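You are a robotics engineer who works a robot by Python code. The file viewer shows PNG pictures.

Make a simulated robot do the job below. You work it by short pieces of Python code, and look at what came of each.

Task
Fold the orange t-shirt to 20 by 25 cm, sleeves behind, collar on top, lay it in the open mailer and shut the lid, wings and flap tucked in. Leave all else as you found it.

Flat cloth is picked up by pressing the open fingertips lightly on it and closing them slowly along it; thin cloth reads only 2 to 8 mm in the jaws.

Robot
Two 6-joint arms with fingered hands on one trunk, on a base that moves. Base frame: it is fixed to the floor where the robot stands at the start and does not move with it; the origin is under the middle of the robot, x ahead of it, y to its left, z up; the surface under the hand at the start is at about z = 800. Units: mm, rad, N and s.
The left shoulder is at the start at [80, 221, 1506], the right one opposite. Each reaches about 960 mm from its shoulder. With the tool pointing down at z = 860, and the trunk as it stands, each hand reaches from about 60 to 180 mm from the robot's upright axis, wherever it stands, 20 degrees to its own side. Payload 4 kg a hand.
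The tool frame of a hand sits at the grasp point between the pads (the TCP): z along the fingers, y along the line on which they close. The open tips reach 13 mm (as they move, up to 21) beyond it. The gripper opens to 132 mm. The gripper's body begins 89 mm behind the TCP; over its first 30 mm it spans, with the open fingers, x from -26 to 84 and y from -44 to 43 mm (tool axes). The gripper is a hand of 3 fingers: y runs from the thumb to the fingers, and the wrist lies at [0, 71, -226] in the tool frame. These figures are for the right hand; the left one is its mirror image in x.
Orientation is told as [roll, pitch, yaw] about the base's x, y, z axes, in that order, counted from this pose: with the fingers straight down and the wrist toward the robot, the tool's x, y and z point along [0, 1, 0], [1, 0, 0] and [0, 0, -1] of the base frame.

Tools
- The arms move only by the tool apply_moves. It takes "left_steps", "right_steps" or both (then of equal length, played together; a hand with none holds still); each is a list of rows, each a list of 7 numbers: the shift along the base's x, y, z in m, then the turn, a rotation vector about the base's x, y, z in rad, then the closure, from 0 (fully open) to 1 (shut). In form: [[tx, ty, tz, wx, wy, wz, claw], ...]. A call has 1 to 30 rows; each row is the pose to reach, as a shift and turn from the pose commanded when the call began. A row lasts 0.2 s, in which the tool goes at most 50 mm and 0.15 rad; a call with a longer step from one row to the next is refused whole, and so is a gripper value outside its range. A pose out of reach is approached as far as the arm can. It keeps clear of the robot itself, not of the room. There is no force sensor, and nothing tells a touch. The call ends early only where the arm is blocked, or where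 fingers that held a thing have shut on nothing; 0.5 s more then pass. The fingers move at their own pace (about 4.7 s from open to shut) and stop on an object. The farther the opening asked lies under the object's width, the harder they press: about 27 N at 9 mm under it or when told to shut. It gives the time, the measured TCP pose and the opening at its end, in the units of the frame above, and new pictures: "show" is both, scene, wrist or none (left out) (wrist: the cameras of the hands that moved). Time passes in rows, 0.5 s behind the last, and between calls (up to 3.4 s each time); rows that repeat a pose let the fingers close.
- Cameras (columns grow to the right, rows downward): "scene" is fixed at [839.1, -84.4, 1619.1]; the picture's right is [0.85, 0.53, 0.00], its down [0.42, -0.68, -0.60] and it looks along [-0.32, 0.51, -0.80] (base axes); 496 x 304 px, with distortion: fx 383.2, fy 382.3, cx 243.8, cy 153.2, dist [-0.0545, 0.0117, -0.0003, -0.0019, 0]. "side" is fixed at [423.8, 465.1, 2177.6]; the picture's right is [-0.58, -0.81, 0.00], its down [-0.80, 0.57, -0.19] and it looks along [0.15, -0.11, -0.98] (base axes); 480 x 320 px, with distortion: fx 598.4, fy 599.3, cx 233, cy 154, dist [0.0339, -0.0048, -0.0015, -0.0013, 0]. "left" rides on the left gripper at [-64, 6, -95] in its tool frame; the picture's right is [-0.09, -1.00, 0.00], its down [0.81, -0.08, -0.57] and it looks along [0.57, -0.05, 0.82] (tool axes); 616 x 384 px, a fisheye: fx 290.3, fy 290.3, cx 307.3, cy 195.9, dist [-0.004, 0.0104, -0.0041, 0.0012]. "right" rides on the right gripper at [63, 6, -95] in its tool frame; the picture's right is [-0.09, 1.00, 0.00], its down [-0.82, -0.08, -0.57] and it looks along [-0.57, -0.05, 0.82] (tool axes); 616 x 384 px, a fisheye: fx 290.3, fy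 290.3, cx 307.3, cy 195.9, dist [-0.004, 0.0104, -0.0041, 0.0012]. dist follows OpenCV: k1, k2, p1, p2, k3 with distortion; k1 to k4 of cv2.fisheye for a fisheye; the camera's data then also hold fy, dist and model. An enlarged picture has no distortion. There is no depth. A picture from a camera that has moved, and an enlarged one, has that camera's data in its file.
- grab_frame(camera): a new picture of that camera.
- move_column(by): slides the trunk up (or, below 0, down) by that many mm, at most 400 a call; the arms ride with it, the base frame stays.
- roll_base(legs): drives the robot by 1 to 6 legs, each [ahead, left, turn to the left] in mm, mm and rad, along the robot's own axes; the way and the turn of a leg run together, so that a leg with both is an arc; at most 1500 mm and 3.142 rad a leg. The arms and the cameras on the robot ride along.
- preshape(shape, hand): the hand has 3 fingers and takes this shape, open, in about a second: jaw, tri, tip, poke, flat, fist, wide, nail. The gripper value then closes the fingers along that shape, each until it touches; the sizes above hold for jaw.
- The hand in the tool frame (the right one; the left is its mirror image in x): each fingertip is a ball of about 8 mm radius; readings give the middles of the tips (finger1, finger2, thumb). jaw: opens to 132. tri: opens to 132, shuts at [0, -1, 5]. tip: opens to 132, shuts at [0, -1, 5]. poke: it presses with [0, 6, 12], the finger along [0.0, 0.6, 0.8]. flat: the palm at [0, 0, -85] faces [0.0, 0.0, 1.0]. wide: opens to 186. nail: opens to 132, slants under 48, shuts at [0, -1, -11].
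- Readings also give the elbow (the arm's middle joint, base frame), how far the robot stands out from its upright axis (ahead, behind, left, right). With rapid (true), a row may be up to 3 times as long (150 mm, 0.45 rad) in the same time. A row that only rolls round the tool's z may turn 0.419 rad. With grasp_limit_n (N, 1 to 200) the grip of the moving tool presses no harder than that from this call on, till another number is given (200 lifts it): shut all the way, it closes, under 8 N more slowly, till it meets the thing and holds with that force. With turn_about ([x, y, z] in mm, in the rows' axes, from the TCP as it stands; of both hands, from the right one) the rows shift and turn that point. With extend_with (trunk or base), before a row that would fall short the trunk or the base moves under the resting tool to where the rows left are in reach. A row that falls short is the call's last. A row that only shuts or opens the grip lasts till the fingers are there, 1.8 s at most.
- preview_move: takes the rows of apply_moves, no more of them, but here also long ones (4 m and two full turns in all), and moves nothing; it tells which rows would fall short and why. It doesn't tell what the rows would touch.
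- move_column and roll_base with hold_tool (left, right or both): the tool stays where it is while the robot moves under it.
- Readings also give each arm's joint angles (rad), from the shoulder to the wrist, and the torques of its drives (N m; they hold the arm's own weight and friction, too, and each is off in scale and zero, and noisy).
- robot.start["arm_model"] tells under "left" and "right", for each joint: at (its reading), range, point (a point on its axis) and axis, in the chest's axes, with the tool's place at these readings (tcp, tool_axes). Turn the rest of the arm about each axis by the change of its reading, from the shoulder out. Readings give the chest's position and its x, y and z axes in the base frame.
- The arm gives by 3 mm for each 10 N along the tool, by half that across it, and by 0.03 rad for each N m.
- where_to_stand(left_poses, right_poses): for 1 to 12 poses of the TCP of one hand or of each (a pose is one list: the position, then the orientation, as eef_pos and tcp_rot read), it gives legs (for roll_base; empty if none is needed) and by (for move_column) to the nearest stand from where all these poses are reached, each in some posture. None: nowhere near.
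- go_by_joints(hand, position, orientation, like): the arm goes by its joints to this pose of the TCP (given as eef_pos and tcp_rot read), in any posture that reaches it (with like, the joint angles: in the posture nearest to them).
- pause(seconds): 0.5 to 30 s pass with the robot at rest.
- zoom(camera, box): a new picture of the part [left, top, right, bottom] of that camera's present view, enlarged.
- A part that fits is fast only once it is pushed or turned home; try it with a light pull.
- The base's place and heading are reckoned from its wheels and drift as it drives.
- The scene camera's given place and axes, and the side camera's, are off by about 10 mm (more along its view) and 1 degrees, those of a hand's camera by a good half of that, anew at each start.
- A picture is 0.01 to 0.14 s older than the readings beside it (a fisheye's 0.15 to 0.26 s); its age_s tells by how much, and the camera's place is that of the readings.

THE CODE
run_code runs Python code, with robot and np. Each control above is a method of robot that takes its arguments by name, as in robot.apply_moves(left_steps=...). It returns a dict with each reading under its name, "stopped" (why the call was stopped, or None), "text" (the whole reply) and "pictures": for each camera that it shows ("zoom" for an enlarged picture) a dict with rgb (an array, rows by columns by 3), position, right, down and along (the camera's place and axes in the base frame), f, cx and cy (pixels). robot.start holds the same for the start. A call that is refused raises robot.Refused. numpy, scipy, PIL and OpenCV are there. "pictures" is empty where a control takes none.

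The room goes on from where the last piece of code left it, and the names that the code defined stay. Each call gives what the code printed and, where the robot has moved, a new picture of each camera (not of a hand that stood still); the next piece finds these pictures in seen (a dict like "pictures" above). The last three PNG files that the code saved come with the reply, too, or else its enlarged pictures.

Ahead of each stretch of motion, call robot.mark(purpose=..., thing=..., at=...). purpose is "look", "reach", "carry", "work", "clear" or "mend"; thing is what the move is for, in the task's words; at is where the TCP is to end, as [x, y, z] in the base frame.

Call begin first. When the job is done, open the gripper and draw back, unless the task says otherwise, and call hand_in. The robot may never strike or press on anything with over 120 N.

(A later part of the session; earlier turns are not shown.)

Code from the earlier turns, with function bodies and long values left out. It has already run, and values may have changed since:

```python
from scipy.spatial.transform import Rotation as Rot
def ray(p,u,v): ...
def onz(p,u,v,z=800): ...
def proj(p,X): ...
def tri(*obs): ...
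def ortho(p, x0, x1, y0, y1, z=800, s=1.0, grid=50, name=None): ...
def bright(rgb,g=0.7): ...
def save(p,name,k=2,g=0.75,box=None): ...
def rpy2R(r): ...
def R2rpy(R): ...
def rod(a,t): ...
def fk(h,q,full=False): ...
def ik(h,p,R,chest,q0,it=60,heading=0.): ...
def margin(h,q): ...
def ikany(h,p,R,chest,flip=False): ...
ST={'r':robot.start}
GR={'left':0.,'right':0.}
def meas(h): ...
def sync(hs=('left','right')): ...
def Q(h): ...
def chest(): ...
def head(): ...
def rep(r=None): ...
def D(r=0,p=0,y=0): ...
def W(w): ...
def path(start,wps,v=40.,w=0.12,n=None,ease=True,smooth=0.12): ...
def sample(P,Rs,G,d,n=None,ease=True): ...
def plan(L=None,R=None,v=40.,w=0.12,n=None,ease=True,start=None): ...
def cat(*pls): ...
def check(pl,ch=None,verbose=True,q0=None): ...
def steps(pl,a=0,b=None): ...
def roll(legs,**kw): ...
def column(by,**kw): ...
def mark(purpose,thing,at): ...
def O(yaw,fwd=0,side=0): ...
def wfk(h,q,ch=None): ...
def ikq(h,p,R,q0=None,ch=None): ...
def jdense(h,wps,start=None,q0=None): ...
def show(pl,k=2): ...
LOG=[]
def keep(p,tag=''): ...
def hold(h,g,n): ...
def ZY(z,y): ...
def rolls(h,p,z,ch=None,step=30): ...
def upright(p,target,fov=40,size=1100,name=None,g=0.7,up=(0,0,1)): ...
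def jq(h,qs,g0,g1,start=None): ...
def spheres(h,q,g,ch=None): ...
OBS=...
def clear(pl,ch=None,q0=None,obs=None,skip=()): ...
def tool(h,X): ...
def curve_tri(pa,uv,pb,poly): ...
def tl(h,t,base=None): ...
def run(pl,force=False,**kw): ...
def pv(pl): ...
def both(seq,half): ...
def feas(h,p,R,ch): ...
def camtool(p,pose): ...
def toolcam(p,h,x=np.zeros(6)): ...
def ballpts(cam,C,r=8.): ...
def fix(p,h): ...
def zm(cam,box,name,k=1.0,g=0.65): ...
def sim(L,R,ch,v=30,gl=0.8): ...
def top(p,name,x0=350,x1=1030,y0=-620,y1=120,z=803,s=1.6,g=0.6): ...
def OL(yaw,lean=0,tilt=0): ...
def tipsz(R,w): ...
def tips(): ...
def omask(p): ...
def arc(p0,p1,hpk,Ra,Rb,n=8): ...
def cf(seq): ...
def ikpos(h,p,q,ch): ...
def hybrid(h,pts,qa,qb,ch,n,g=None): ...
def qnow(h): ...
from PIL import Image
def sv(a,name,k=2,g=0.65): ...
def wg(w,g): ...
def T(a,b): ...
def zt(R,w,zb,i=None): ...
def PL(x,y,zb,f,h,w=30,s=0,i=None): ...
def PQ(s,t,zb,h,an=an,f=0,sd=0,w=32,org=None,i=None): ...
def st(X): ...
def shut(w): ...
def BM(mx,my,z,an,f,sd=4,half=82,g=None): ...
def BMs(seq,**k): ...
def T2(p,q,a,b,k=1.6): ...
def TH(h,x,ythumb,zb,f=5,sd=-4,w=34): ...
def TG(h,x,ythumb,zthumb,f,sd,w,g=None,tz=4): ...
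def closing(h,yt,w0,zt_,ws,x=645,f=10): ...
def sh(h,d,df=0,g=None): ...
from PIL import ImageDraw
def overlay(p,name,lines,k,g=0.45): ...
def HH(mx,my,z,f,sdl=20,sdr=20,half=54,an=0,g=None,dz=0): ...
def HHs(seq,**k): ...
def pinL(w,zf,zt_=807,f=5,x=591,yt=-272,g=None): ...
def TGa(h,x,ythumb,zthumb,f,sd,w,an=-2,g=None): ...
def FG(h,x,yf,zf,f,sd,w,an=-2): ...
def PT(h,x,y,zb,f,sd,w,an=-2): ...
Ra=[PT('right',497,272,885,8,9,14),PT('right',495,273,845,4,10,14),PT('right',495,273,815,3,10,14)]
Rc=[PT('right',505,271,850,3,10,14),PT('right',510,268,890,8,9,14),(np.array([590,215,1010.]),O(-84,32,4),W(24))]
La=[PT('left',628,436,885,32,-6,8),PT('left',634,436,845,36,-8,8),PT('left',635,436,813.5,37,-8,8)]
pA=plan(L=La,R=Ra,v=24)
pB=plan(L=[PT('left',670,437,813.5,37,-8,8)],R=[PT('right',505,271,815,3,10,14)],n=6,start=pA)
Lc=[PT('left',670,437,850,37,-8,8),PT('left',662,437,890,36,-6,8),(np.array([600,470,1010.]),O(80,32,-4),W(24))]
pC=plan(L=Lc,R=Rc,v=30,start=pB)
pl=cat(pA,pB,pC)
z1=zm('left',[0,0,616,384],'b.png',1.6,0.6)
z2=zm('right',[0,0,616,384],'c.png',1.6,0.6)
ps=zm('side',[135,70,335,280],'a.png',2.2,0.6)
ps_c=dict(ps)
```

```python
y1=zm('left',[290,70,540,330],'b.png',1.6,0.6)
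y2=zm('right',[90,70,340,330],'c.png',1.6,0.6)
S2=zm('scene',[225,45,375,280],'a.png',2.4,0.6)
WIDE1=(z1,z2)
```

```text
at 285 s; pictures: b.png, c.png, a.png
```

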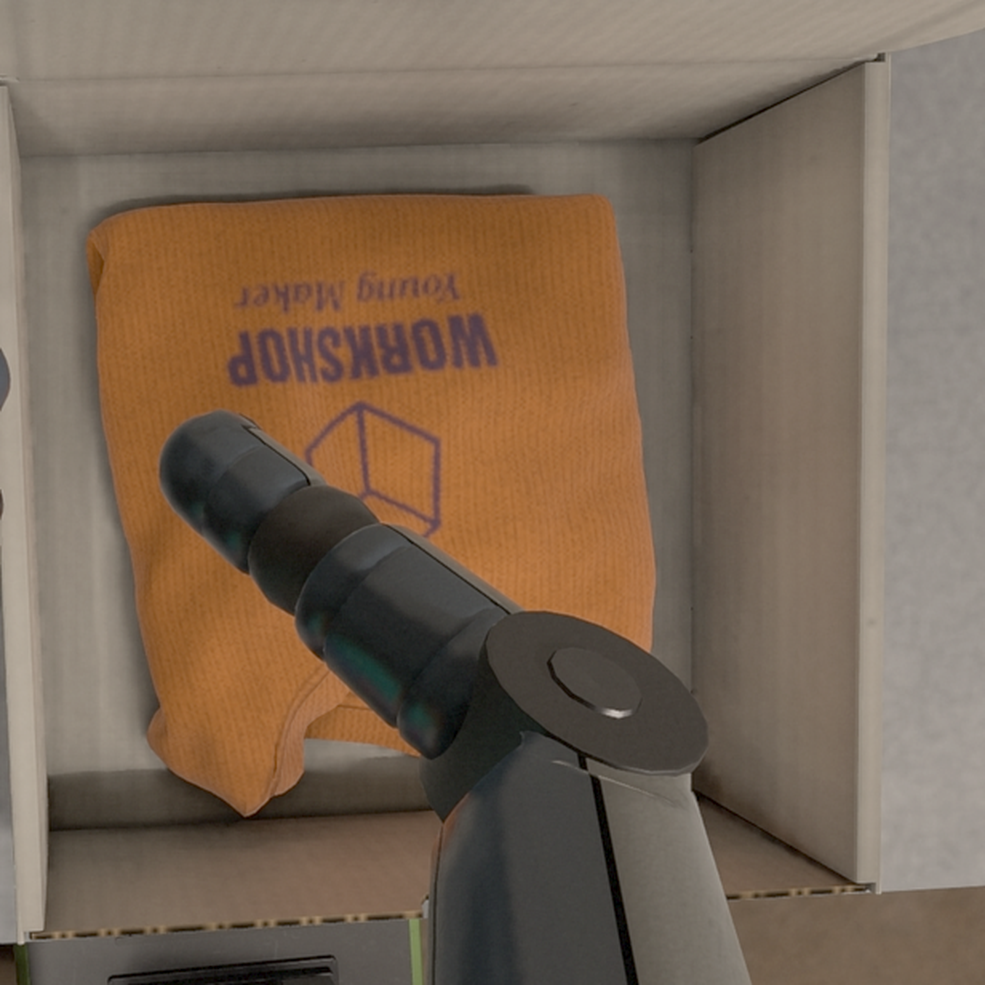

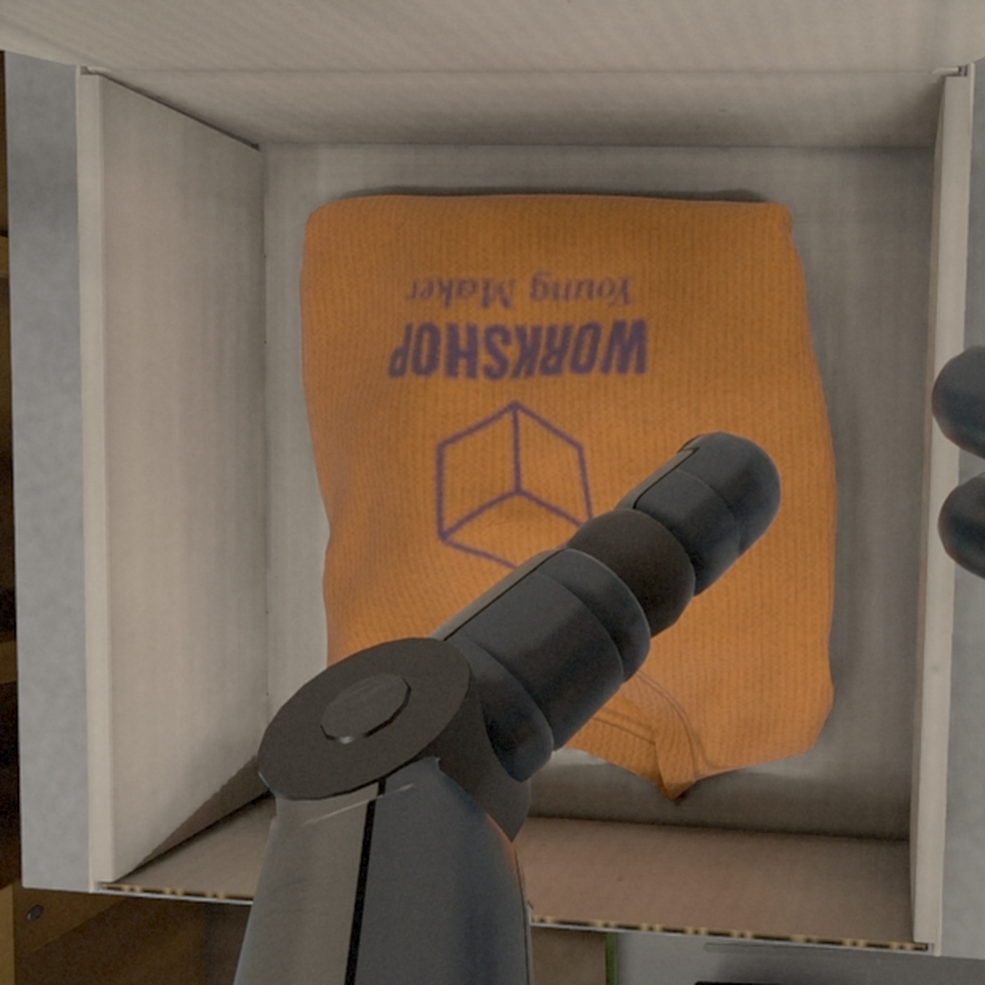

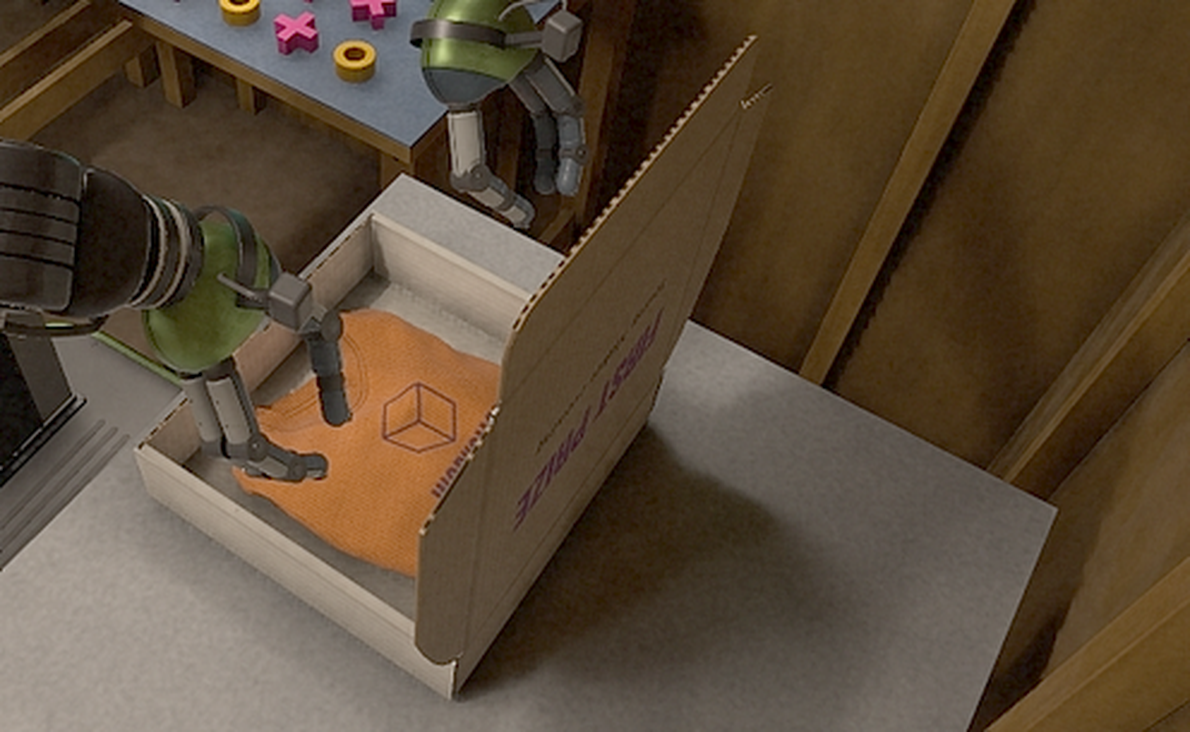

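```python
for n,a,b in (('apex',(361,404),(515,403)),('ctr',(367,493),(517,492)),('cubeR1',(439,439),(581,446)),('P',(233,381),(391,373)),('W',(495,364),(646,371)),('fL',(93,232),(313,212)),('fR',(608,199),(788,207)),
   ('BRi',(866,62),(946,79)),('BRo',(889,54),(974,65)),('BLi',(7,86),(101,76)),('FRi',(857,880),(915,942)),('FLi',(43,930),(112,881)),('FRwall',(862,891),(920,950)),('FLwall',(40,939),(108,891)),('hingeR',(850,58),(932,72))):
    print(n,T2(y1,y2,a,b))
A1=zm('side',[215,22,295,102],'a.png',2.2,0.7)
A2=zm('side',[90,100,170,180],'b.png',2.2,0.7)
B1=zm('scene',[235,150,305,275],'c.png',2.6,0.55)
```

```text
apex ([609.7, 357.6, 829.4], [0.6, 0.6])
ctr ([575.5, 357.0, 830.0], [0.4, 0.4])
cubeR1 ([594.0, 330.1, 834.0], [1.1, 1.1])
P ([621.2, 406.4, 829.4], [1.0, 1.0])
W ([621.7, 306.1, 831.4], [0.6, 0.6])
fL ([687.8, 454.6, 804.7], [0.4, 0.4])
fR ([683.7, 254.1, 822.7], [0.3, 0.3])
BRi ([712.0, 197.2, 866.0], [0.9, 0.9])
BRo ([715.3, 188.4, 865.6], [0.0, 0.0])
BLi ([719.5, 483.8, 864.6], [1.3, 1.3])
FRi ([430.6, 204.1, 867.7], [1.3, 1.3])
FLi ([436.2, 490.9, 865.2], [0.4, 0.4])
FRwall ([427.0, 202.4, 867.4], [0.7, 0.7])
FLwall ([432.9, 492.2, 865.4], [0.1, 0.1])
hingeR ([714.2, 201.6, 865.1], [0.6, 0.6])
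at 285 s; pictures: a.png, b.png, c.png
```

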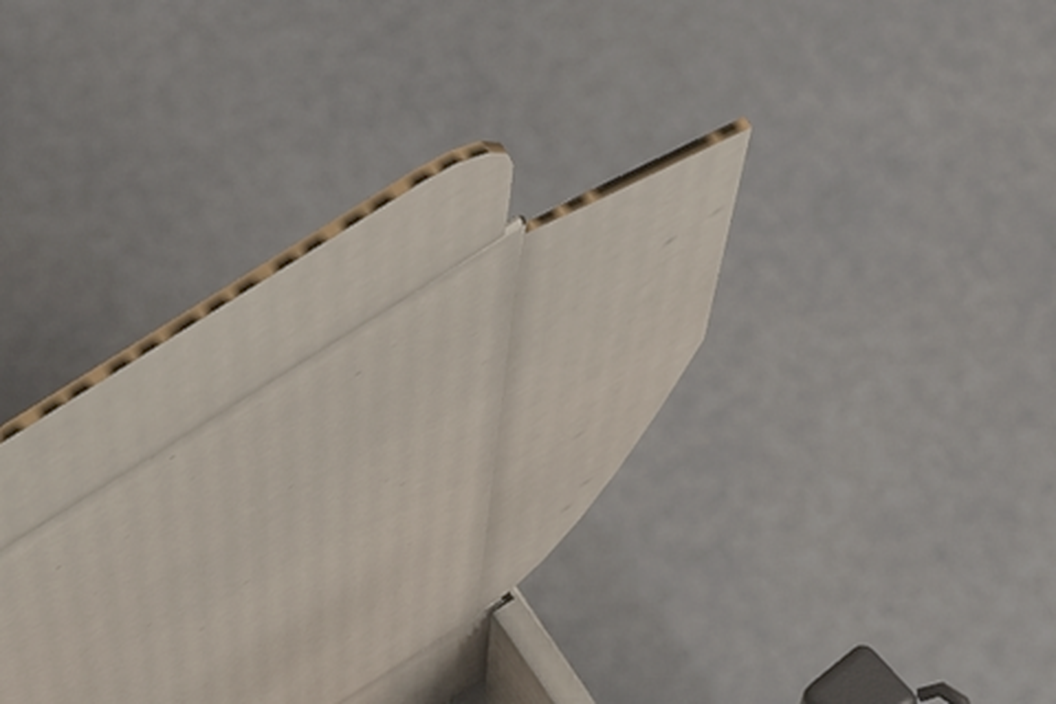

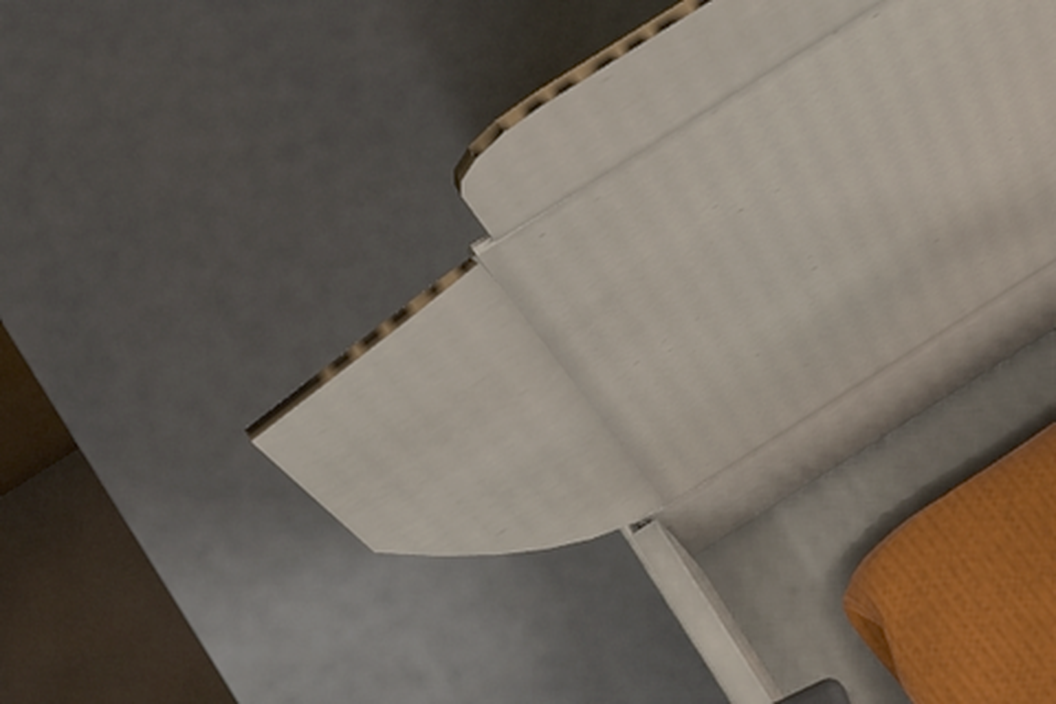

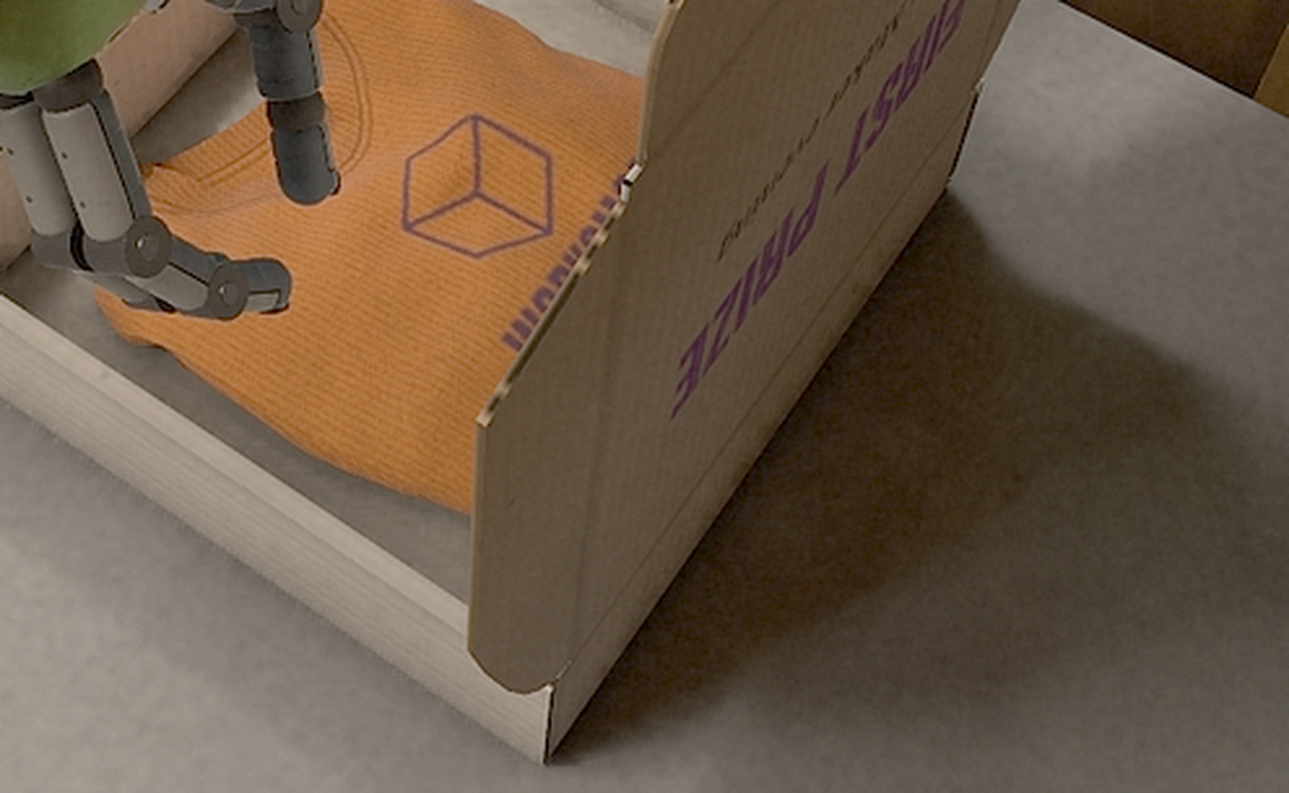

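```python
ang=np.radians(-1.35);EX=np.array([np.cos(ang),np.sin(ang),0]);EY=np.array([-np.sin(ang),np.cos(ang),0]);EZ=np.array([0,0,1.])
H0=np.array([718.3,340.4,866.5])   # hinge centre, inner face
def bf(X): d=np.array(X,float)-H0;return np.round([d@EX,d@EY,d@EZ],1)
def onplane(p,u,v,P0=None,N=None):
    P0=H0 if P0 is None else P0;N=EX if N is None else N
    o=np.array(p['position'],float);X=onz(p,u,v,o[2]-100);d=X-o
    dd=ray(p,u,v);dd=np.array(dd[1] if isinstance(dd,tuple) else dd,float)
    return o+dd*((P0-o)@N)/(dd@N)
k=1.6
for n,p,uv in (('L kink',z1,(357,275)),('L edge top',z1,(188,0)),('L crease lo',z1,(472,340)),('L crease mid',z1,(465,200)),('L crease hi',z1,(447,20)),('L curve',z1,(420,345)),('R kink',z2,(622,287)),('R edge top',z2,(789,0)),('R crease lo',z2,(521,340)),('R crease mid',z2,(528,200)),('R crease hi',z2,(534,20)),('R curve',z2,(570,342))):
    print(n,bf(onplane(p,uv[0]/k,uv[1]/k)))
for X in ([712,197.2,866],[719.5,483.8,864.6],[430.6,204.1,867.7],[436.2,490.9,865.2],[427,202.4,867.4],[432.9,492.2,865.4],[431.6,348,867.3]): print(bf(X))
from scipy.optimize import least_squares
def recal(pics,obs):
    # obs: (pic index,u,v,X); returns corrected copies of the pictures
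    def mk(x):
        Rr=Rot.from_rotvec(x[3:]).as_matrix();out=[]
        for p in pics:
            q=dict(p);q['position']=np.array(p['position'])+x[:3]
            for a in ('right','down','along'): q[a]=Rr@np.array(p[a])
            out.append(q)
        return out
    def res(x):
        P=mk(x);r=[]
        for i,u_,v_,X in obs:
            d=np.linalg.norm(np.array(X)-P[i]['position']);r+=list((proj(P[i],X)[0]-[u_,v_])*d/P[i]['f'])
        return np.r_[r,x[:3]/12,x[3:]/0.02]
    s=least_squares(res,np.zeros(6));print('corr',np.round(s.x,4),'rms mm',np.sqrt(np.mean(s.fun[:-6]**2)));return mk(s.x),s.x
ks=2.2
SD,xs=recal([A1,A2,ps],[(0,512/ks,587/ks,[715.3,188.4,866]),(0,492/ks,614/ks,[712,197.2,866]),(1,623/ks,527/ks,[722.5,492.5,866]),(1,653/ks,521/ks,[719.5,483.8,865]),(2,829/ks,415/ks,[426,195,867]),(2,449/ks,669/ks,[433,500,866])])
for n,i,uv in (('R tip',0,(751,127)),('R kink',0,(706,337)),('R root',0,(528,231)),('R lid corner',0,(517,226)),('R flap top',0,(470,157)),('L tip',1,(252,441)),('L kink',1,(375,551)),('L root',1,(474,263)),('L lid corner',1,(482,252)),('L flap top',1,(505,131))):
    print(n,bf(onplane(SD[i],uv[0]/ks,uv[1]/ks)))
```

```text
L kink [ -0.  199.  125.2]
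L edge top [  0.  198.1 197.1]
L crease lo [  0.  140.   64.5]
L crease mid [  0.  137.  158.2]
L crease hi [ -0.  138.1 195. ]
L curve [ -0.  183.6  59.6]
R kink [   0. -199.  117.]
R edge top [   0.  -198.1  198.4]
R crease lo [  -0.  -142.8   66.3]
R crease mid [  -0.  -139.7  161.3]
R crease hi [  -0.  -137.7  198.7]
R curve [   0.  -183.4   63.2]
[  -2.9 -143.3   -0.5]
[ -2.2 143.4  -1.9]
[-284.4 -143.     1.2]
[-285.6  143.8   -1.3]
[-288.  -144.8    0.9]
[-288.9  145.    -1.1]
[-286.8    0.8    0.8]
corr [ 3.7  5.3 18.4 -0.   0.   0. ] rms mm 0.8443143575083474
R tip [   0.  -197.9  258.5]
R kink [   0.  -200.5  120. ]
R root [   0.  -139.1  282.1]
R lid corner [   0.  -135.8  289.7]
R flap top [  -0.  -121.2  349.2]
L tip [  0.  200.2 260.1]
L kink [ -0.  199.7 122.9]
L root [  0.  142.1 285.1]
L lid corner [ -0.  139.5 288.9]
L flap top [ -0.  122.5 351.6]
at 285 s; pictures: none, as the robot has not moved
```

```python
HM=H0+1.5*EX;BW=140.5
def lidf(phi):
    a=np.radians(phi);return -np.sin(a)*EX+np.cos(a)*EZ,-np.cos(a)*EX-np.sin(a)*EZ
def wingf(sg,phi,al):
    es,en=lidf(phi);a=np.radians(al);return np.cos(a)*sg*EY+np.sin(a)*en,np.cos(a)*en-np.sin(a)*sg*EY
def WP(h,phi,al,lam,w,dal=0,s0=247,d0=34,mu=0,back=0,off=0):
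    sg=1 if h=='left' else -1;es,en=lidf(phi);ed,nw=wingf(sg,phi,al);ed2,nw2=wingf(sg,phi,al+dal)
    l=np.radians(lam);m=np.radians(mu)
    z=-(np.cos(m)*(np.cos(l)*es+np.sin(l)*en)+np.sin(m)*sg*EY)
    x=np.cross(-nw2,z);x/=np.linalg.norm(x);y=np.cross(z,x);R=np.c_[x,y,z]
    p=HM+s0*es+sg*BW*EY+d0*ed+off*nw-(4+back)*z
    return (p,R,W(w))
seq=[(0,0,32),(0,30,32),(3,60,32),(12,90,30),(30,100,26),(50,100,20),(70,98,14)]
for bx in (30,-40,-90,-130):
  for dz in (0,70,135):
    ch=np.array([bx+3.7,320,1445+dz]);out=[]
    for h in ('left','right'):
        q=np.array([0,0.5,1.2,0.,-1.7,0.]);mm=9;bad=0;qs=[]
        for s_ in seq:
            p,R_,g=WP(h,*s_,10);q,e=ik(h,p,R_,ch,q,it=150,heading=head());bad+=e>5e-3;mm=min(mm,margin(h,q).min());qs.append(q)
        out.append((h[0],int(bad),round(mm,2),np.round(qs[0],2).tolist(),np.round(qs[-1],2).tolist()))
    print(bx,dz,out[0],out[1][:3])
```

```text
30 0 ('l', 2, np.float64(0.0), [-0.05, 0.65, 1.62, 0.01, -2.01, 0.02], [0.12, -0.53, 1.7, 1.92, -0.91, -0.35]) ('r', 2, np.float64(0.0))
30 70 ('l', 2, np.float64(0.0), [-0.05, 0.57, 1.5, 0.01, -2.01, 0.02], [0.11, -0.42, 1.39, 2.05, -0.99, -0.57]) ('r', 2, np.float64(0.0))
30 135 ('l', 1, np.float64(0.0), [-0.05, 0.51, 1.38, 0.0, -2.01, 0.02], [0.11, -0.27, 1.02, 2.16, -1.1, -0.79]) ('r', 1, np.float64(0.0))
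-40 0 ('l', 2, np.float64(0.0), [-0.04, 0.83, 1.23, 0.0, -2.01, 0.02], [0.08, -0.36, 1.6, 1.89, -0.85, -0.28]) ('r', 2, np.float64(0.0))
-40 70 ('l', 1, np.float64(0.0), [-0.04, 0.77, 1.13, 0.0, -2.01, 0.01], [0.07, -0.26, 1.28, 2.05, -0.93, -0.54]) ('r', 1, np.float64(0.0))
-40 135 ('l', 0, np.float64(0.14), [-0.04, 0.74, 0.99, 0.0, -1.87, 0.01], [0.07, -0.1, 0.88, 2.18, -1.06, -0.79]) ('r', 0, np.float64(0.11))
-90 0 ('l', 1, np.float64(0.0), [-0.04, 1.0, 0.88, 0.0, -2.01, 0.01], [0.06, -0.24, 1.5, 1.87, -0.83, -0.25]) ('r', 1, np.float64(0.0))
-90 70 ('l', 0, np.float64(0.15), [-0.04, 0.96, 0.75, 0.0, -1.86, 0.01], [0.06, -0.14, 1.18, 2.05, -0.91, -0.53]) ('r', 0, np.float64(0.11))
-90 135 ('l', 0, np.float64(0.32), [-0.04, 1.0, 0.5, 0.0, -1.64, 0.01], [0.06, 0.05, 0.71, 2.21, -1.07, -0.81]) ('r', 0, np.float64(0.31))
-130 0 ('l', 0, np.float64(0.16), [-0.04, 1.3, 0.26, 0.0, -1.71, 0.01], [0.05, -0.14, 1.41, 1.87, -0.82, -0.24]) ('r', 0, np.float64(0.14))
-130 70 ('l', 1, np.float64(0.25), [-0.04, 1.07, 0.56, 0.0, -1.75, 0.01], [0.05, -0.03, 1.07, 2.06, -0.91, -0.53]) ('r', 7, np.float64(0.0))
-130 135 ('l', 2, np.float64(0.26), [-0.04, 1.04, 0.43, 0.0, -1.61, 0.01], [0.05, 0.21, 0.48, 2.25, -1.1, -0.88]) ('r', 1, np.float64(0.35))
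at 285 s; pictures: none, as the robot has not moved
```

```python
rep()
ps=robot.grab_frame(camera='scene')['pictures']['scene']; sv(ps['rgb'],'scene.png',2,1)
pd=robot.grab_frame(camera='side')['pictures']['side']; sv(pd['rgb'],'side.png',2,1)
```

```text
t 285.3 stopped None base [30.1, 321.4, 0.007] chest [33.9, 319.9, 1445.1]
  left [599.9, 471.5, 1009.5] [-32.2  -1.1  81.6] w 23.8 q [0.03, 0.06, 0.0, 2.01, 0.77, -1.63, 1.4] cmd [ 600.  470. 1010.]
  right [589.9, 216.7, 1009.9] [ 32.2   0.8 -85.1] w 22.8 q [-0.09, 0.02, 0.0, 2.05, 0.71, -1.51, 1.54] cmd [ 590.  215. 1010.]
at 285 s; pictures: scene.png, side.png
```

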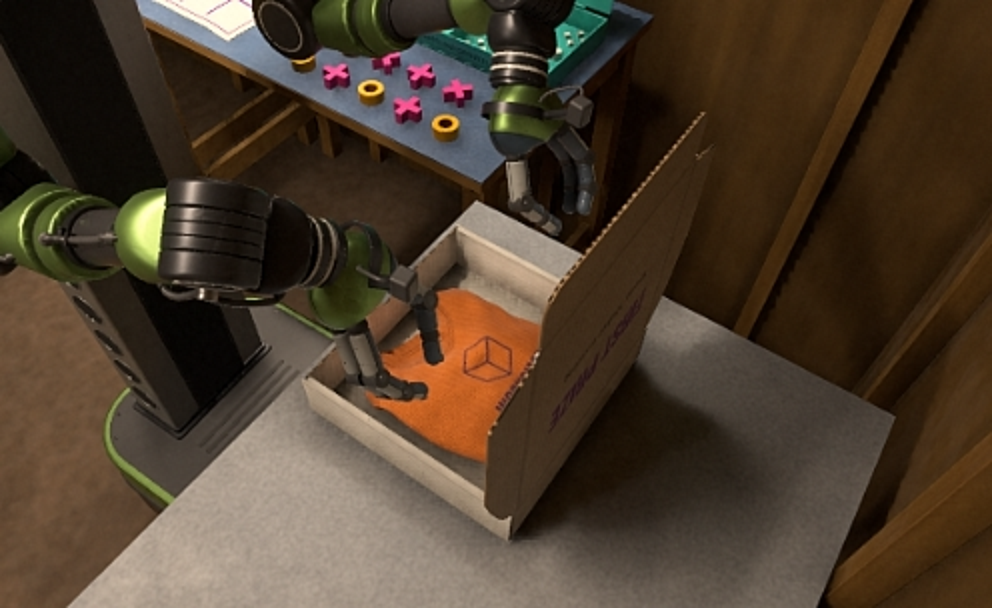

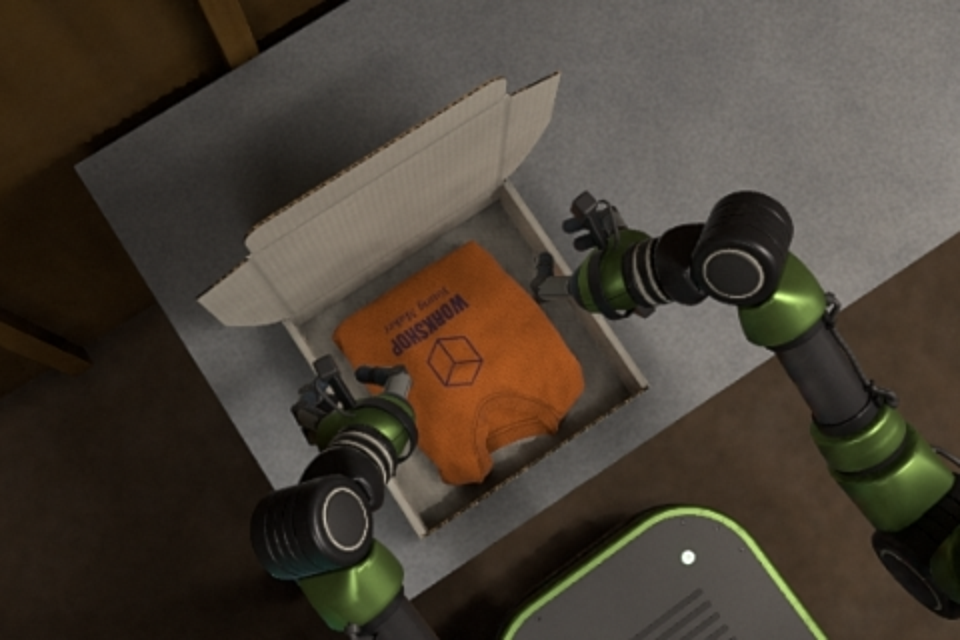

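```python
print(OBS, H0,HM,EX,EY)
z=zm('scene',[225,20,325,130],'z1.png',1.5,0.6)
z=zm('side',[255,80,345,170],'z2.png',1.5,0.6)
print(z['rgb'].shape)
```

```text
{'table': ([360, -660, 760], [1030, 610, 800]), 'box': ([712, 188, 800], [722, 500, 869]), 'lid': ([708, 130, 875], [728, 560, 1210]), 'wall': ([1020, -2000, 0], [1100, 2000, 2500]), 'wallR': ([426, 190, 800], [716, 203, 869]), 'wallL': ([432, 486, 800], [720, 500, 869]), 'front': ([426, 190, 800], [434, 500, 869])} [718.3 340.4 866.5] [719.8 340.4 866.5] [ 1. -0.  0.] [0. 1. 0.]
(320, 480, 3)
at 285 s; pictures: z1.png, z2.png
```

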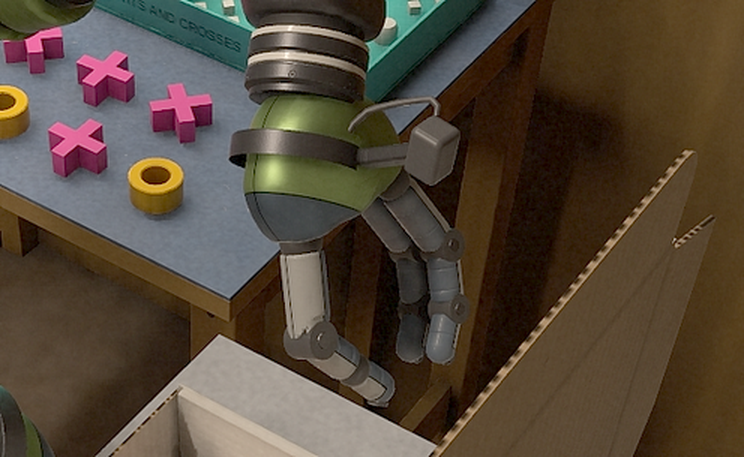

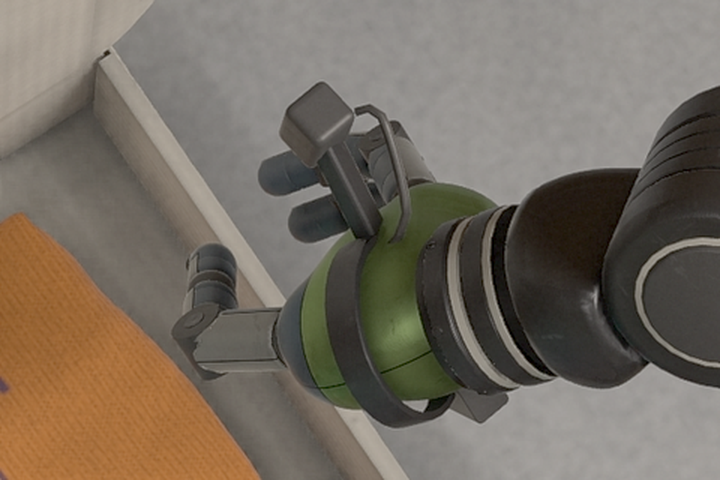

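```python
np.set_printoptions(precision=1,suppress=True)
zs=zm('scene',[235,45,315,125],'z1.png',2.4,0.6)
p,R=meas('left')
print(zs['rgb'].shape, ST['r']['left_fingertips'])
def t2w(h,t):
    p,R=meas(h);return p+R@np.array(t,float)
S=spheres('left',Q('left'),GR['left'])
overlay(zs,'z1o.png',[((255,0,0),[s[0]]) for s in S[:15]]+[((0,255,0),[t2w('left',t)]) for t in ST['r']['left_fingertips']],2.4,0.6)
zd=zm('side',[135,165,225,235],None)
overlay(zd,'z2o.png',[((255,0,0),[s[0]]) for s in S[:15]]+[((0,255,0),[t2w('left',t)]) for t in ST['r']['left_fingertips']],2.4,0.6)
```

```text
(305, 496, 3) [[-11.7, 19.5, 5.2], [11.8, 20.1, 6.2], [0.3, -20.4, 3.8]]
at 285 s; pictures: z1.png, z1o.png, z2o.png
```

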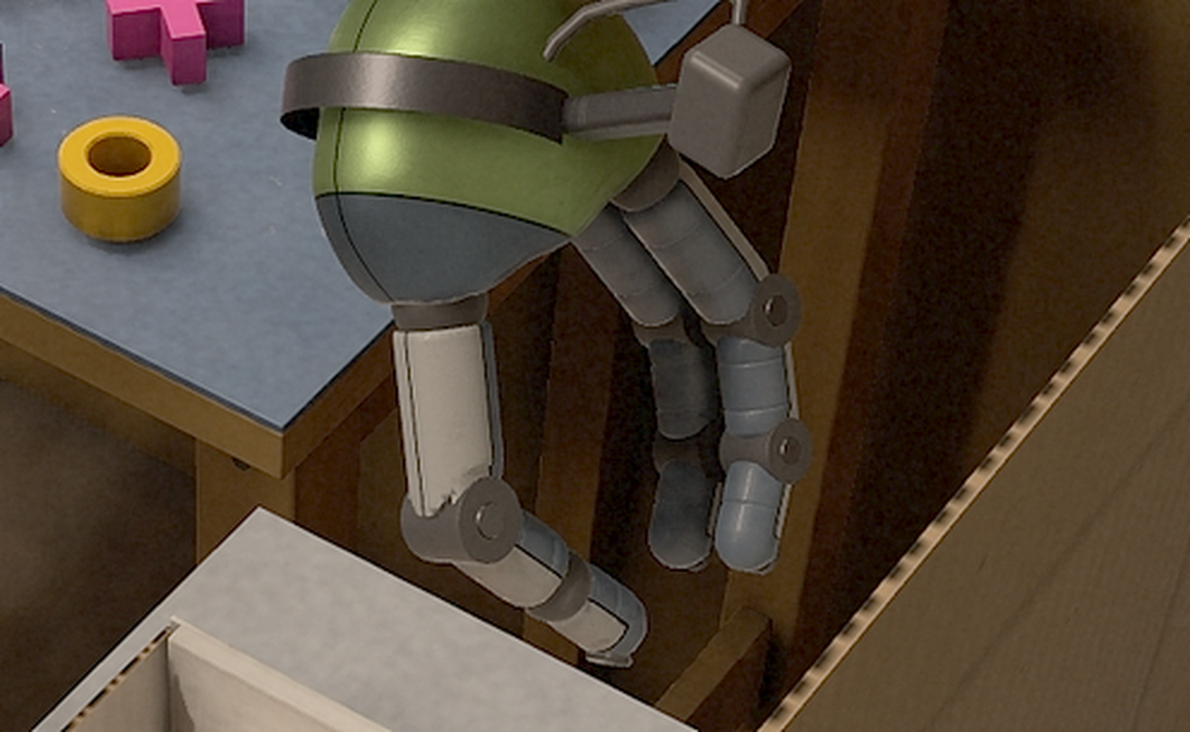

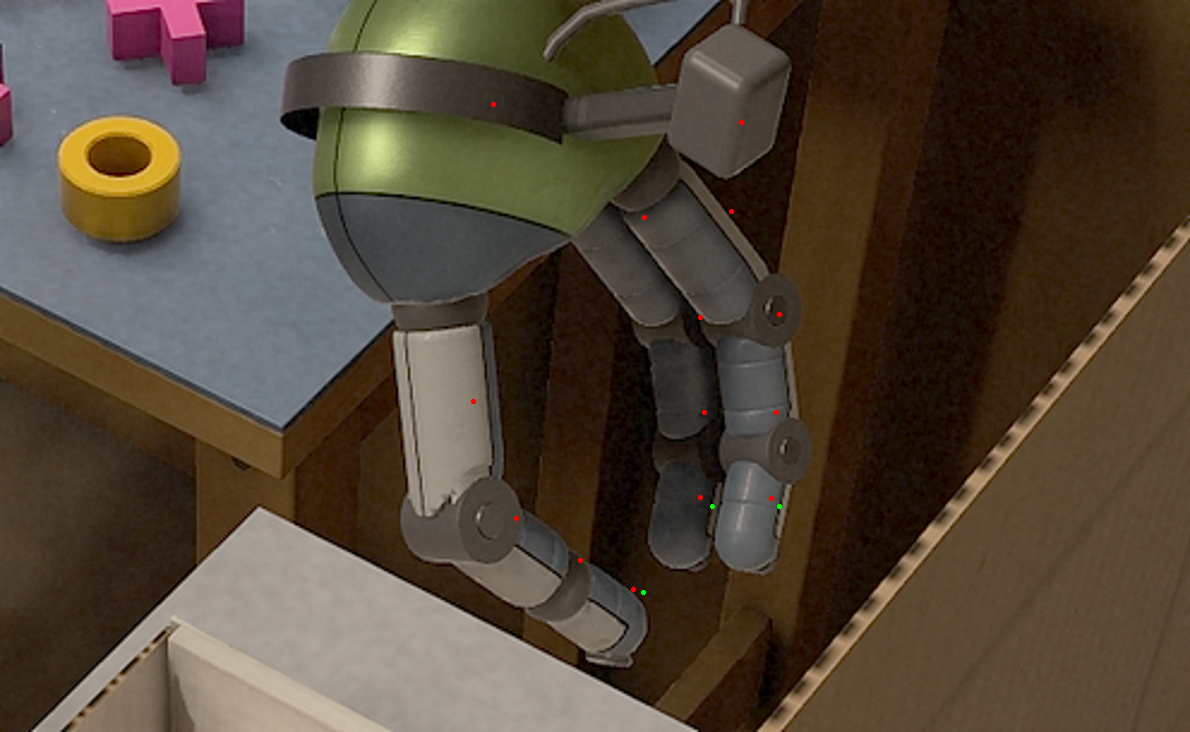

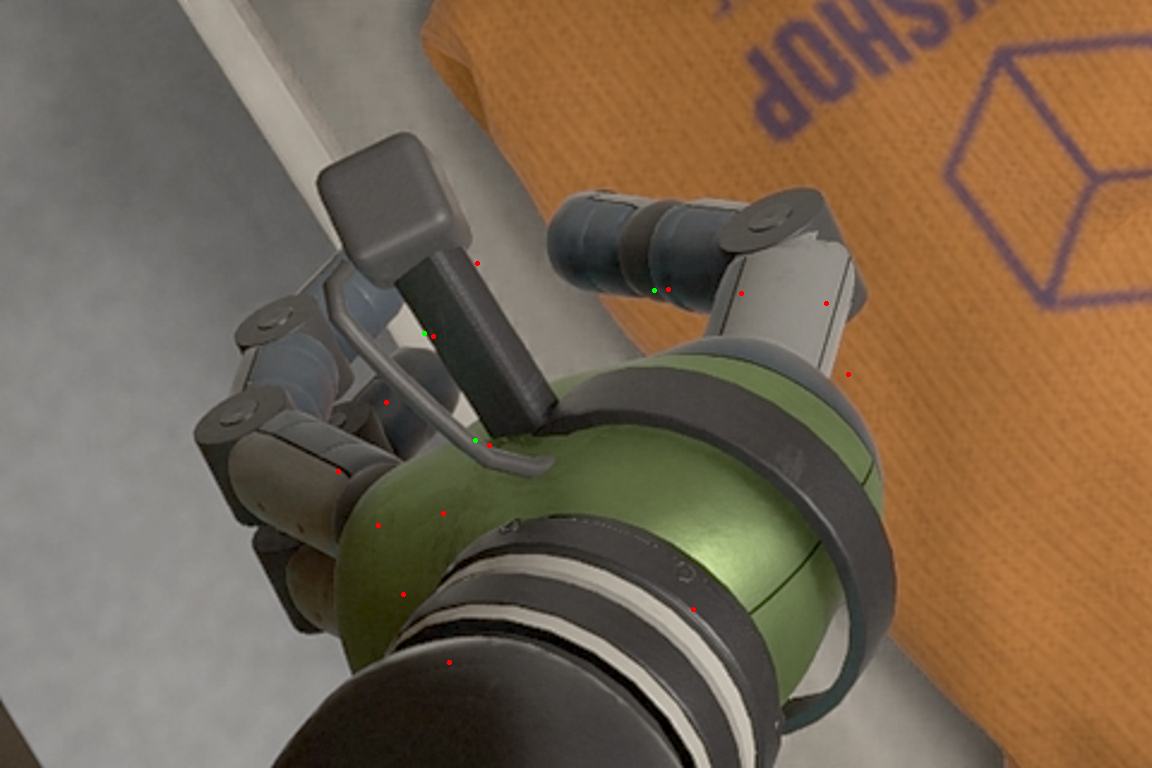

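```python
p,R=meas('left')
off=np.array([747,540])-np.array([779,506]); off2=np.array([615,628])-np.array([643,592]); print(off,off2)
o=(off+off2)/2
def tool(uv,x):
    u,v=(np.array(uv)-o)/2.4
    X=onplane(zs,u,v,p+R@np.array([x,0,0]),R[:,0]);return R.T@(X-p)
for n,uv in [('tip',(615,628)),('dj',(560,590)),('kn',(462,520)),('base',(438,310))]: print('thumb',n,tool(uv,0))
for n,uv in [('tip',(747,540)),('dj',(755,450)),('kn',(742,308)),('base',(645,180))]: print('fing',n,tool(uv,-12))
print('cam',tool((730,100),-68))
```

```text
[-32  34] [-28  36]
thumb tip [ -0.  -20.3   4. ]
thumb dj [  0.  -30.8 -14.1]
thumb kn [ -0.  -48.5 -45.5]
thumb base [  0.  -29.6 -89.7]
fing tip [-12.   18.7   4.3]
fing dj [-12.   32.2 -12.8]
fing kn [-12.   45.7 -44.3]
fing base [-12.   32.5 -86.5]
cam [ -68.    12.6 -113.5]
at 285 s; pictures: none, as the robot has not moved
```

```python
from matplotlib.path import Path as _P
```

```text
Traceback (most recent call last):
  File "code166", line 1, in <module>
    from matplotlib.path import Path as _P
ModuleNotFoundError: No module named 'matplotlib'
at 285 s; pictures: none, as the robot has not moved
```

```python
import cv2
def hand_s(h,p,R,g):
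    sx=1 if h=='right' else -1;w=132*(1-g);S=[]
    def add(t,r,n): S.append((p+R@np.array([t[0]*sx,t[1],t[2]]),r,n))
    for x,sy,nm in ((12,1,'f1'),(-12,1,'f2'),(0,-1,'th')):
        T=np.array([x,sy*(w/2+8+(0.5 if sy<0 else 0)),4.5]);K=np.array([x,sy*(40.5+0.27*w),-44.5-0.02*w]);B=np.array([x,sy*30,-88])
        add(T,8,nm+'tip')
        for t in np.linspace(0,1,8)[1:]: add(T+(K-T)*t,8+2.5*t,nm+'d')
        for t in np.linspace(0,1,6)[1:]: add(K+(B-K)*t,10.5,nm+'p')
    for y in (-18,0,18): add([0,y,-112],27,'palm')
    add([0,3,-138],38,'palm');add([0,20,-165],42,'flange');add([68,10,-100],16,'cam');add([68,10,-116],16,'cam');add([45,8,-110],9,'cam')
    return S
WOUT=np.array([(3,0),(12,12),(35,33),(70,50),(121,59.5),(259,59.5),(283,0)],np.float32)
FR=15;FD=62;FW=138;SC=286
FOUT=np.array([(-FW,0)]+[(-FW+FR-FR*np.cos(a),FD-FR+FR*np.sin(a)) for a in np.linspace(0,np.pi/2,5)]+[(FW-FR+FR*np.sin(a),FD-FR+FR*np.cos(a)) for a in np.linspace(0,np.pi/2,5)]+[(FW,0)],np.float32)
def flapf(phi,a):
    es,en=lidf(phi);a=np.radians(a);return np.cos(a)*es+np.sin(a)*en,np.cos(a)*en-np.sin(a)*es
def panels(phi,aL,aR,af):
    es,en=lidf(phi);P={}
    P['lid']=(HM,es,EY,np.array([(0,-BW),(SC,-BW),(SC,BW),(0,BW)],np.float32),1.5)
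    for nm,sg,al in (('wL',1,aL),('wR',-1,aR)): P[nm]=(HM+sg*BW*EY,es,wingf(sg,phi,al)[0],WOUT,1.5)
    P['flap']=(HM+SC*es,EY,flapf(phi,af)[0],FOUT,1.5)
    for nm,sg in (('sideL',1),('sideR',-1)): P[nm]=(H0+sg*148*EY,-EX,EZ,np.array([(0,-64),(290,-64),(290,-3.5),(0,-3.5)],np.float32),5)
    P['front']=(H0-288.5*EX,EY,EZ,np.array([(-153,-64),(153,-64),(153,0),(-153,0)],np.float32),1.5)
    P['table']=(np.array([0,0,802.5]),np.array([1.,0,0]),np.array([0,1.,0]),np.array([(365,-600),(1020,-600),(1020,600),(385,600)],np.float32),0)
    return P
def pdist(c,pan):
    o,u,v,poly,t=pan;d=c-o;n=np.cross(u,v);k=cv2.pointPolygonTest(poly,(float(d@u),float(d@v)),True)
    return np.hypot(d@n,min(k,0))-t
def hclear(h,pose,st,lim=15,skip=()):
    out={}
    for nm,pan in panels(*st).items():
        for c,r,n in hand_s(h,*pose):
            if (nm,n) in skip: continue
            d=pdist(c,pan)-r
            if d<out.get(nm,(lim,))[0]: out[nm]=(round(float(d),1),n)
    return out
tipsk=[(w_,n) for w_ in ('wL','wR') for n in ('f1tip','f2tip','thtip')]
for s0,d0,lam,mu in [(247,34,32,0),(212,42,30,0),(212,42,26,0),(212,42,28,15),(220,42,30,10)]:
    print(s0,d0,lam,mu)
    for phi,al in [(0,0),(0,30),(3,60),(10,95)]:
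        print('  ',phi,al,hclear('left',WP('left',phi,al,lam,5,s0=s0,d0=d0,mu=mu),(phi,al,al,0),skip=tipsk))
for s0,d0,lam,mu,phi in [(212,42,36,0,66),(212,42,32,10,66),(212,42,36,12,66),(220,42,36,12,66),(212,42,30,20,66),(212,42,30,20,68)]:
    po=WP('left',phi,93,lam,3,s0=s0,d0=d0,mu=mu)
    print(s0,d0,lam,mu,phi,hclear('left',po,(phi,93,93,0),skip=tipsk),'flap sweep',min((hclear('left',po,(phi,93,93,a),lim=50).get('flap',(50,''))+(a,) for a in range(0,111,5))))
```

```text
247 34 32 0
   0 0 {'lid': (13.0, 'f1d'), 'wL': (-0.9, 'f1d'), 'flap': (12.7, 'f1p')}
   0 30 {'wL': (0.5, 'f2d')}
   3 60 {'wL': (2.9, 'f2d')}
   10 95 {'wL': (5.2, 'thd')}
212 42 30 0
   0 0 {'wL': (-0.8, 'f1p')}
   0 30 {'wL': (0.8, 'f1d')}
   3 60 {'wL': (3.0, 'f1d'), 'flap': (14.4, 'cam')}
   10 95 {'wL': (5.3, 'thd')}
212 42 26 0
   0 0 {'wL': (0.7, 'f1d')}
   0 30 {'wL': (1.5, 'f1d'), 'flap': (8.5, 'cam')}
   3 60 {'wL': (3.3, 'f1d'), 'flap': (6.1, 'cam')}
   10 95 {'wL': (5.3, 'thd'), 'flap': (13.2, 'cam')}
212 42 28 15
   0 0 {'wL': (0.5, 'f1d')}
   0 30 {'wL': (2.9, 'f2d')}
   3 60 {'wL': (5.1, 'f1d')}
   10 95 {'wL': (2.9, 'thd')}
220 42 30 10
   0 0 {'wL': (-0.0, 'f2d')}
   0 30 {'wL': (2.0, 'f1d')}
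   3 60 {'wL': (4.4, 'f1d')}
   10 95 {'wL': (3.8, 'thd')}
212 42 36 0 66 {'wL': (4.4, 'f2d'), 'sideL': (10.8, 'palm'), 'front': (11.1, 'f2p')} flap sweep (3.7, 'cam', 45)
212 42 32 10 66 {'wL': (3.0, 'thd')} flap sweep (0.4, 'thd', 110)
212 42 36 12 66 {'wL': (2.7, 'thd'), 'sideL': (11.5, 'palm'), 'front': (12.6, 'palm')} flap sweep (4.5, 'thd', 110)
220 42 36 12 66 {'wL': (2.7, 'thd')} flap sweep (0.1, 'thd', 110)
212 42 30 20 66 {'wL': (1.2, 'thd')} flap sweep (-0.9, 'thd', 110)
212 42 30 20 68 {'wL': (1.2, 'thd')} flap sweep (-0.9, 'thd', 110)
at 285 s; pictures: none, as the robot has not moved
```

```python
res=[]
for phi in (64,66):
 for s0 in (180,190,200):
  for d0 in (40,44):
   for lam in (22,26,30,34):
    for mu in (0,8,16):
        po=WP('left',phi,93,lam,3,s0=s0,d0=d0,mu=mu);S=hand_s('left',*po);P=panels(phi,93,93,0)
        c1=min(pdist(c,P[k])-r for k in ('sideL','front','table') for c,r,n in S)
        c2=min(pdist(c,panels(phi,93,93,a)['flap'])-r for a in range(0,106,15) for c,r,n in S[26:])
        res.append((round(min(c1,c2),1),round(c1,1),round(c2,1),phi,s0,d0,lam,mu))
res.sort(reverse=True)
for r in res[:25]: print(r)
```

```text
(np.float64(12.5), np.float64(12.5), np.float64(12.5), 64, 180, 44, 26, 16)
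(np.float64(11.2), np.float64(11.2), np.float64(12.1), 64, 200, 44, 34, 16)
(np.float64(10.9), np.float64(10.9), np.float64(12.7), 64, 190, 44, 30, 16)
(np.float64(10.0), np.float64(10.0), np.float64(12.1), 64, 200, 44, 34, 8)
(np.float64(9.9), np.float64(9.9), np.float64(10.4), 64, 190, 44, 30, 8)
(np.float64(9.4), np.float64(13.8), np.float64(9.4), 64, 190, 40, 30, 16)
(np.float64(9.1), np.float64(13.5), np.float64(9.1), 64, 200, 40, 34, 16)
(np.float64(9.1), np.float64(12.8), np.float64(9.1), 64, 190, 40, 30, 8)
(np.float64(9.0), np.float64(15.8), np.float64(9.0), 64, 180, 40, 26, 16)
(np.float64(9.0), np.float64(12.4), np.float64(9.0), 64, 200, 40, 34, 8)
(np.float64(7.7), np.float64(7.7), np.float64(15.0), 64, 180, 40, 30, 16)
(np.float64(7.6), np.float64(17.4), np.float64(7.6), 64, 200, 44, 30, 8)
(np.float64(7.6), np.float64(8.7), np.float64(7.6), 66, 200, 44, 30, 8)
(np.float64(7.5), np.float64(18.6), np.float64(7.5), 64, 200, 44, 30, 16)
(np.float64(7.5), np.float64(10.0), np.float64(7.5), 66, 200, 44, 30, 16)
(np.float64(7.3), np.float64(18.7), np.float64(7.3), 64, 190, 44, 26, 16)
(np.float64(7.3), np.float64(9.2), np.float64(7.3), 66, 190, 44, 26, 16)
(np.float64(7.1), np.float64(17.6), np.float64(7.1), 64, 190, 44, 26, 8)
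(np.float64(7.1), np.float64(8.0), np.float64(7.1), 66, 190, 44, 26, 8)
(np.float64(6.3), np.float64(17.3), np.float64(6.3), 64, 180, 44, 22, 16)
(np.float64(6.3), np.float64(10.4), np.float64(6.3), 66, 180, 44, 22, 16)
(np.float64(6.2), np.float64(10.7), np.float64(6.2), 64, 180, 44, 26, 8)
(np.float64(5.9), np.float64(5.9), np.float64(14.8), 64, 190, 40, 34, 16)
(np.float64(5.8), np.float64(5.8), np.float64(9.0), 66, 180, 40, 26, 16)
(np.float64(5.0), np.float64(5.0), np.float64(10.3), 64, 190, 40, 34, 8)
at 285 s; pictures: none, as the robot has not moved
```

```python
def rect(p,name,P0,U,V,u0,u1,v0,v1,s=2,lines=(),g=0.5):
    uu,vv=np.meshgrid(np.arange(u0,u1,1/s)*1.0,np.arange(v1,v0,-1/s)*1.0)
    X=P0+uu[...,None]*U+vv[...,None]*V
    uv=np.array(proj(p,X.reshape(-1,3)))[:,:2].reshape(*uu.shape,2).astype(np.float32)
    a=cv2.remap(np.asarray(p['rgb']),uv[...,0],uv[...,1],cv2.INTER_CUBIC)
    a=(255*(a/255.)**g).astype(np.uint8);im=Image.fromarray(a);d=ImageDraw.Draw(im)
    for col,L in lines: d.line([((x-u0)*s,(v1-y)*s) for x,y in L],fill=col,width=1)
    if name: im.save(name)
    return im
def lidlines():
    L=[]
    for sg in (1,-1): L.append(((255,0,0),[(-sg*(BW+d),s) for s,d in WOUT]+[(-sg*BW,0)]))
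    L.append(((0,255,0),[(y,SC+t) for y,t in FOUT]+[(-FW,SC)]));return L
pl_=zm('left',[0,0,616,384],'l.png',1.4,0.55);pr_=zm('right',[0,0,616,384],'r.png',1.4,0.55)
print([(i,c) for i,(c,p,m,b) in enumerate(LOG)][-30:])
zs=zm('scene',[230,40,370,280],None)
rect(zs,'rs.png',HM,-EY,EZ,-220,220,-70,370,2,lidlines())
```

```text
Traceback (most recent call last):
  File "code169", line 15, in <module>
    print([(i,c) for i,(c,p,m,b) in enumerate(LOG)][-30:])
                       ^^^^^^^^^
ValueError: not enough values to unpack (expected 4, got 3)
at 285 s; pictures: l.png, r.png
```

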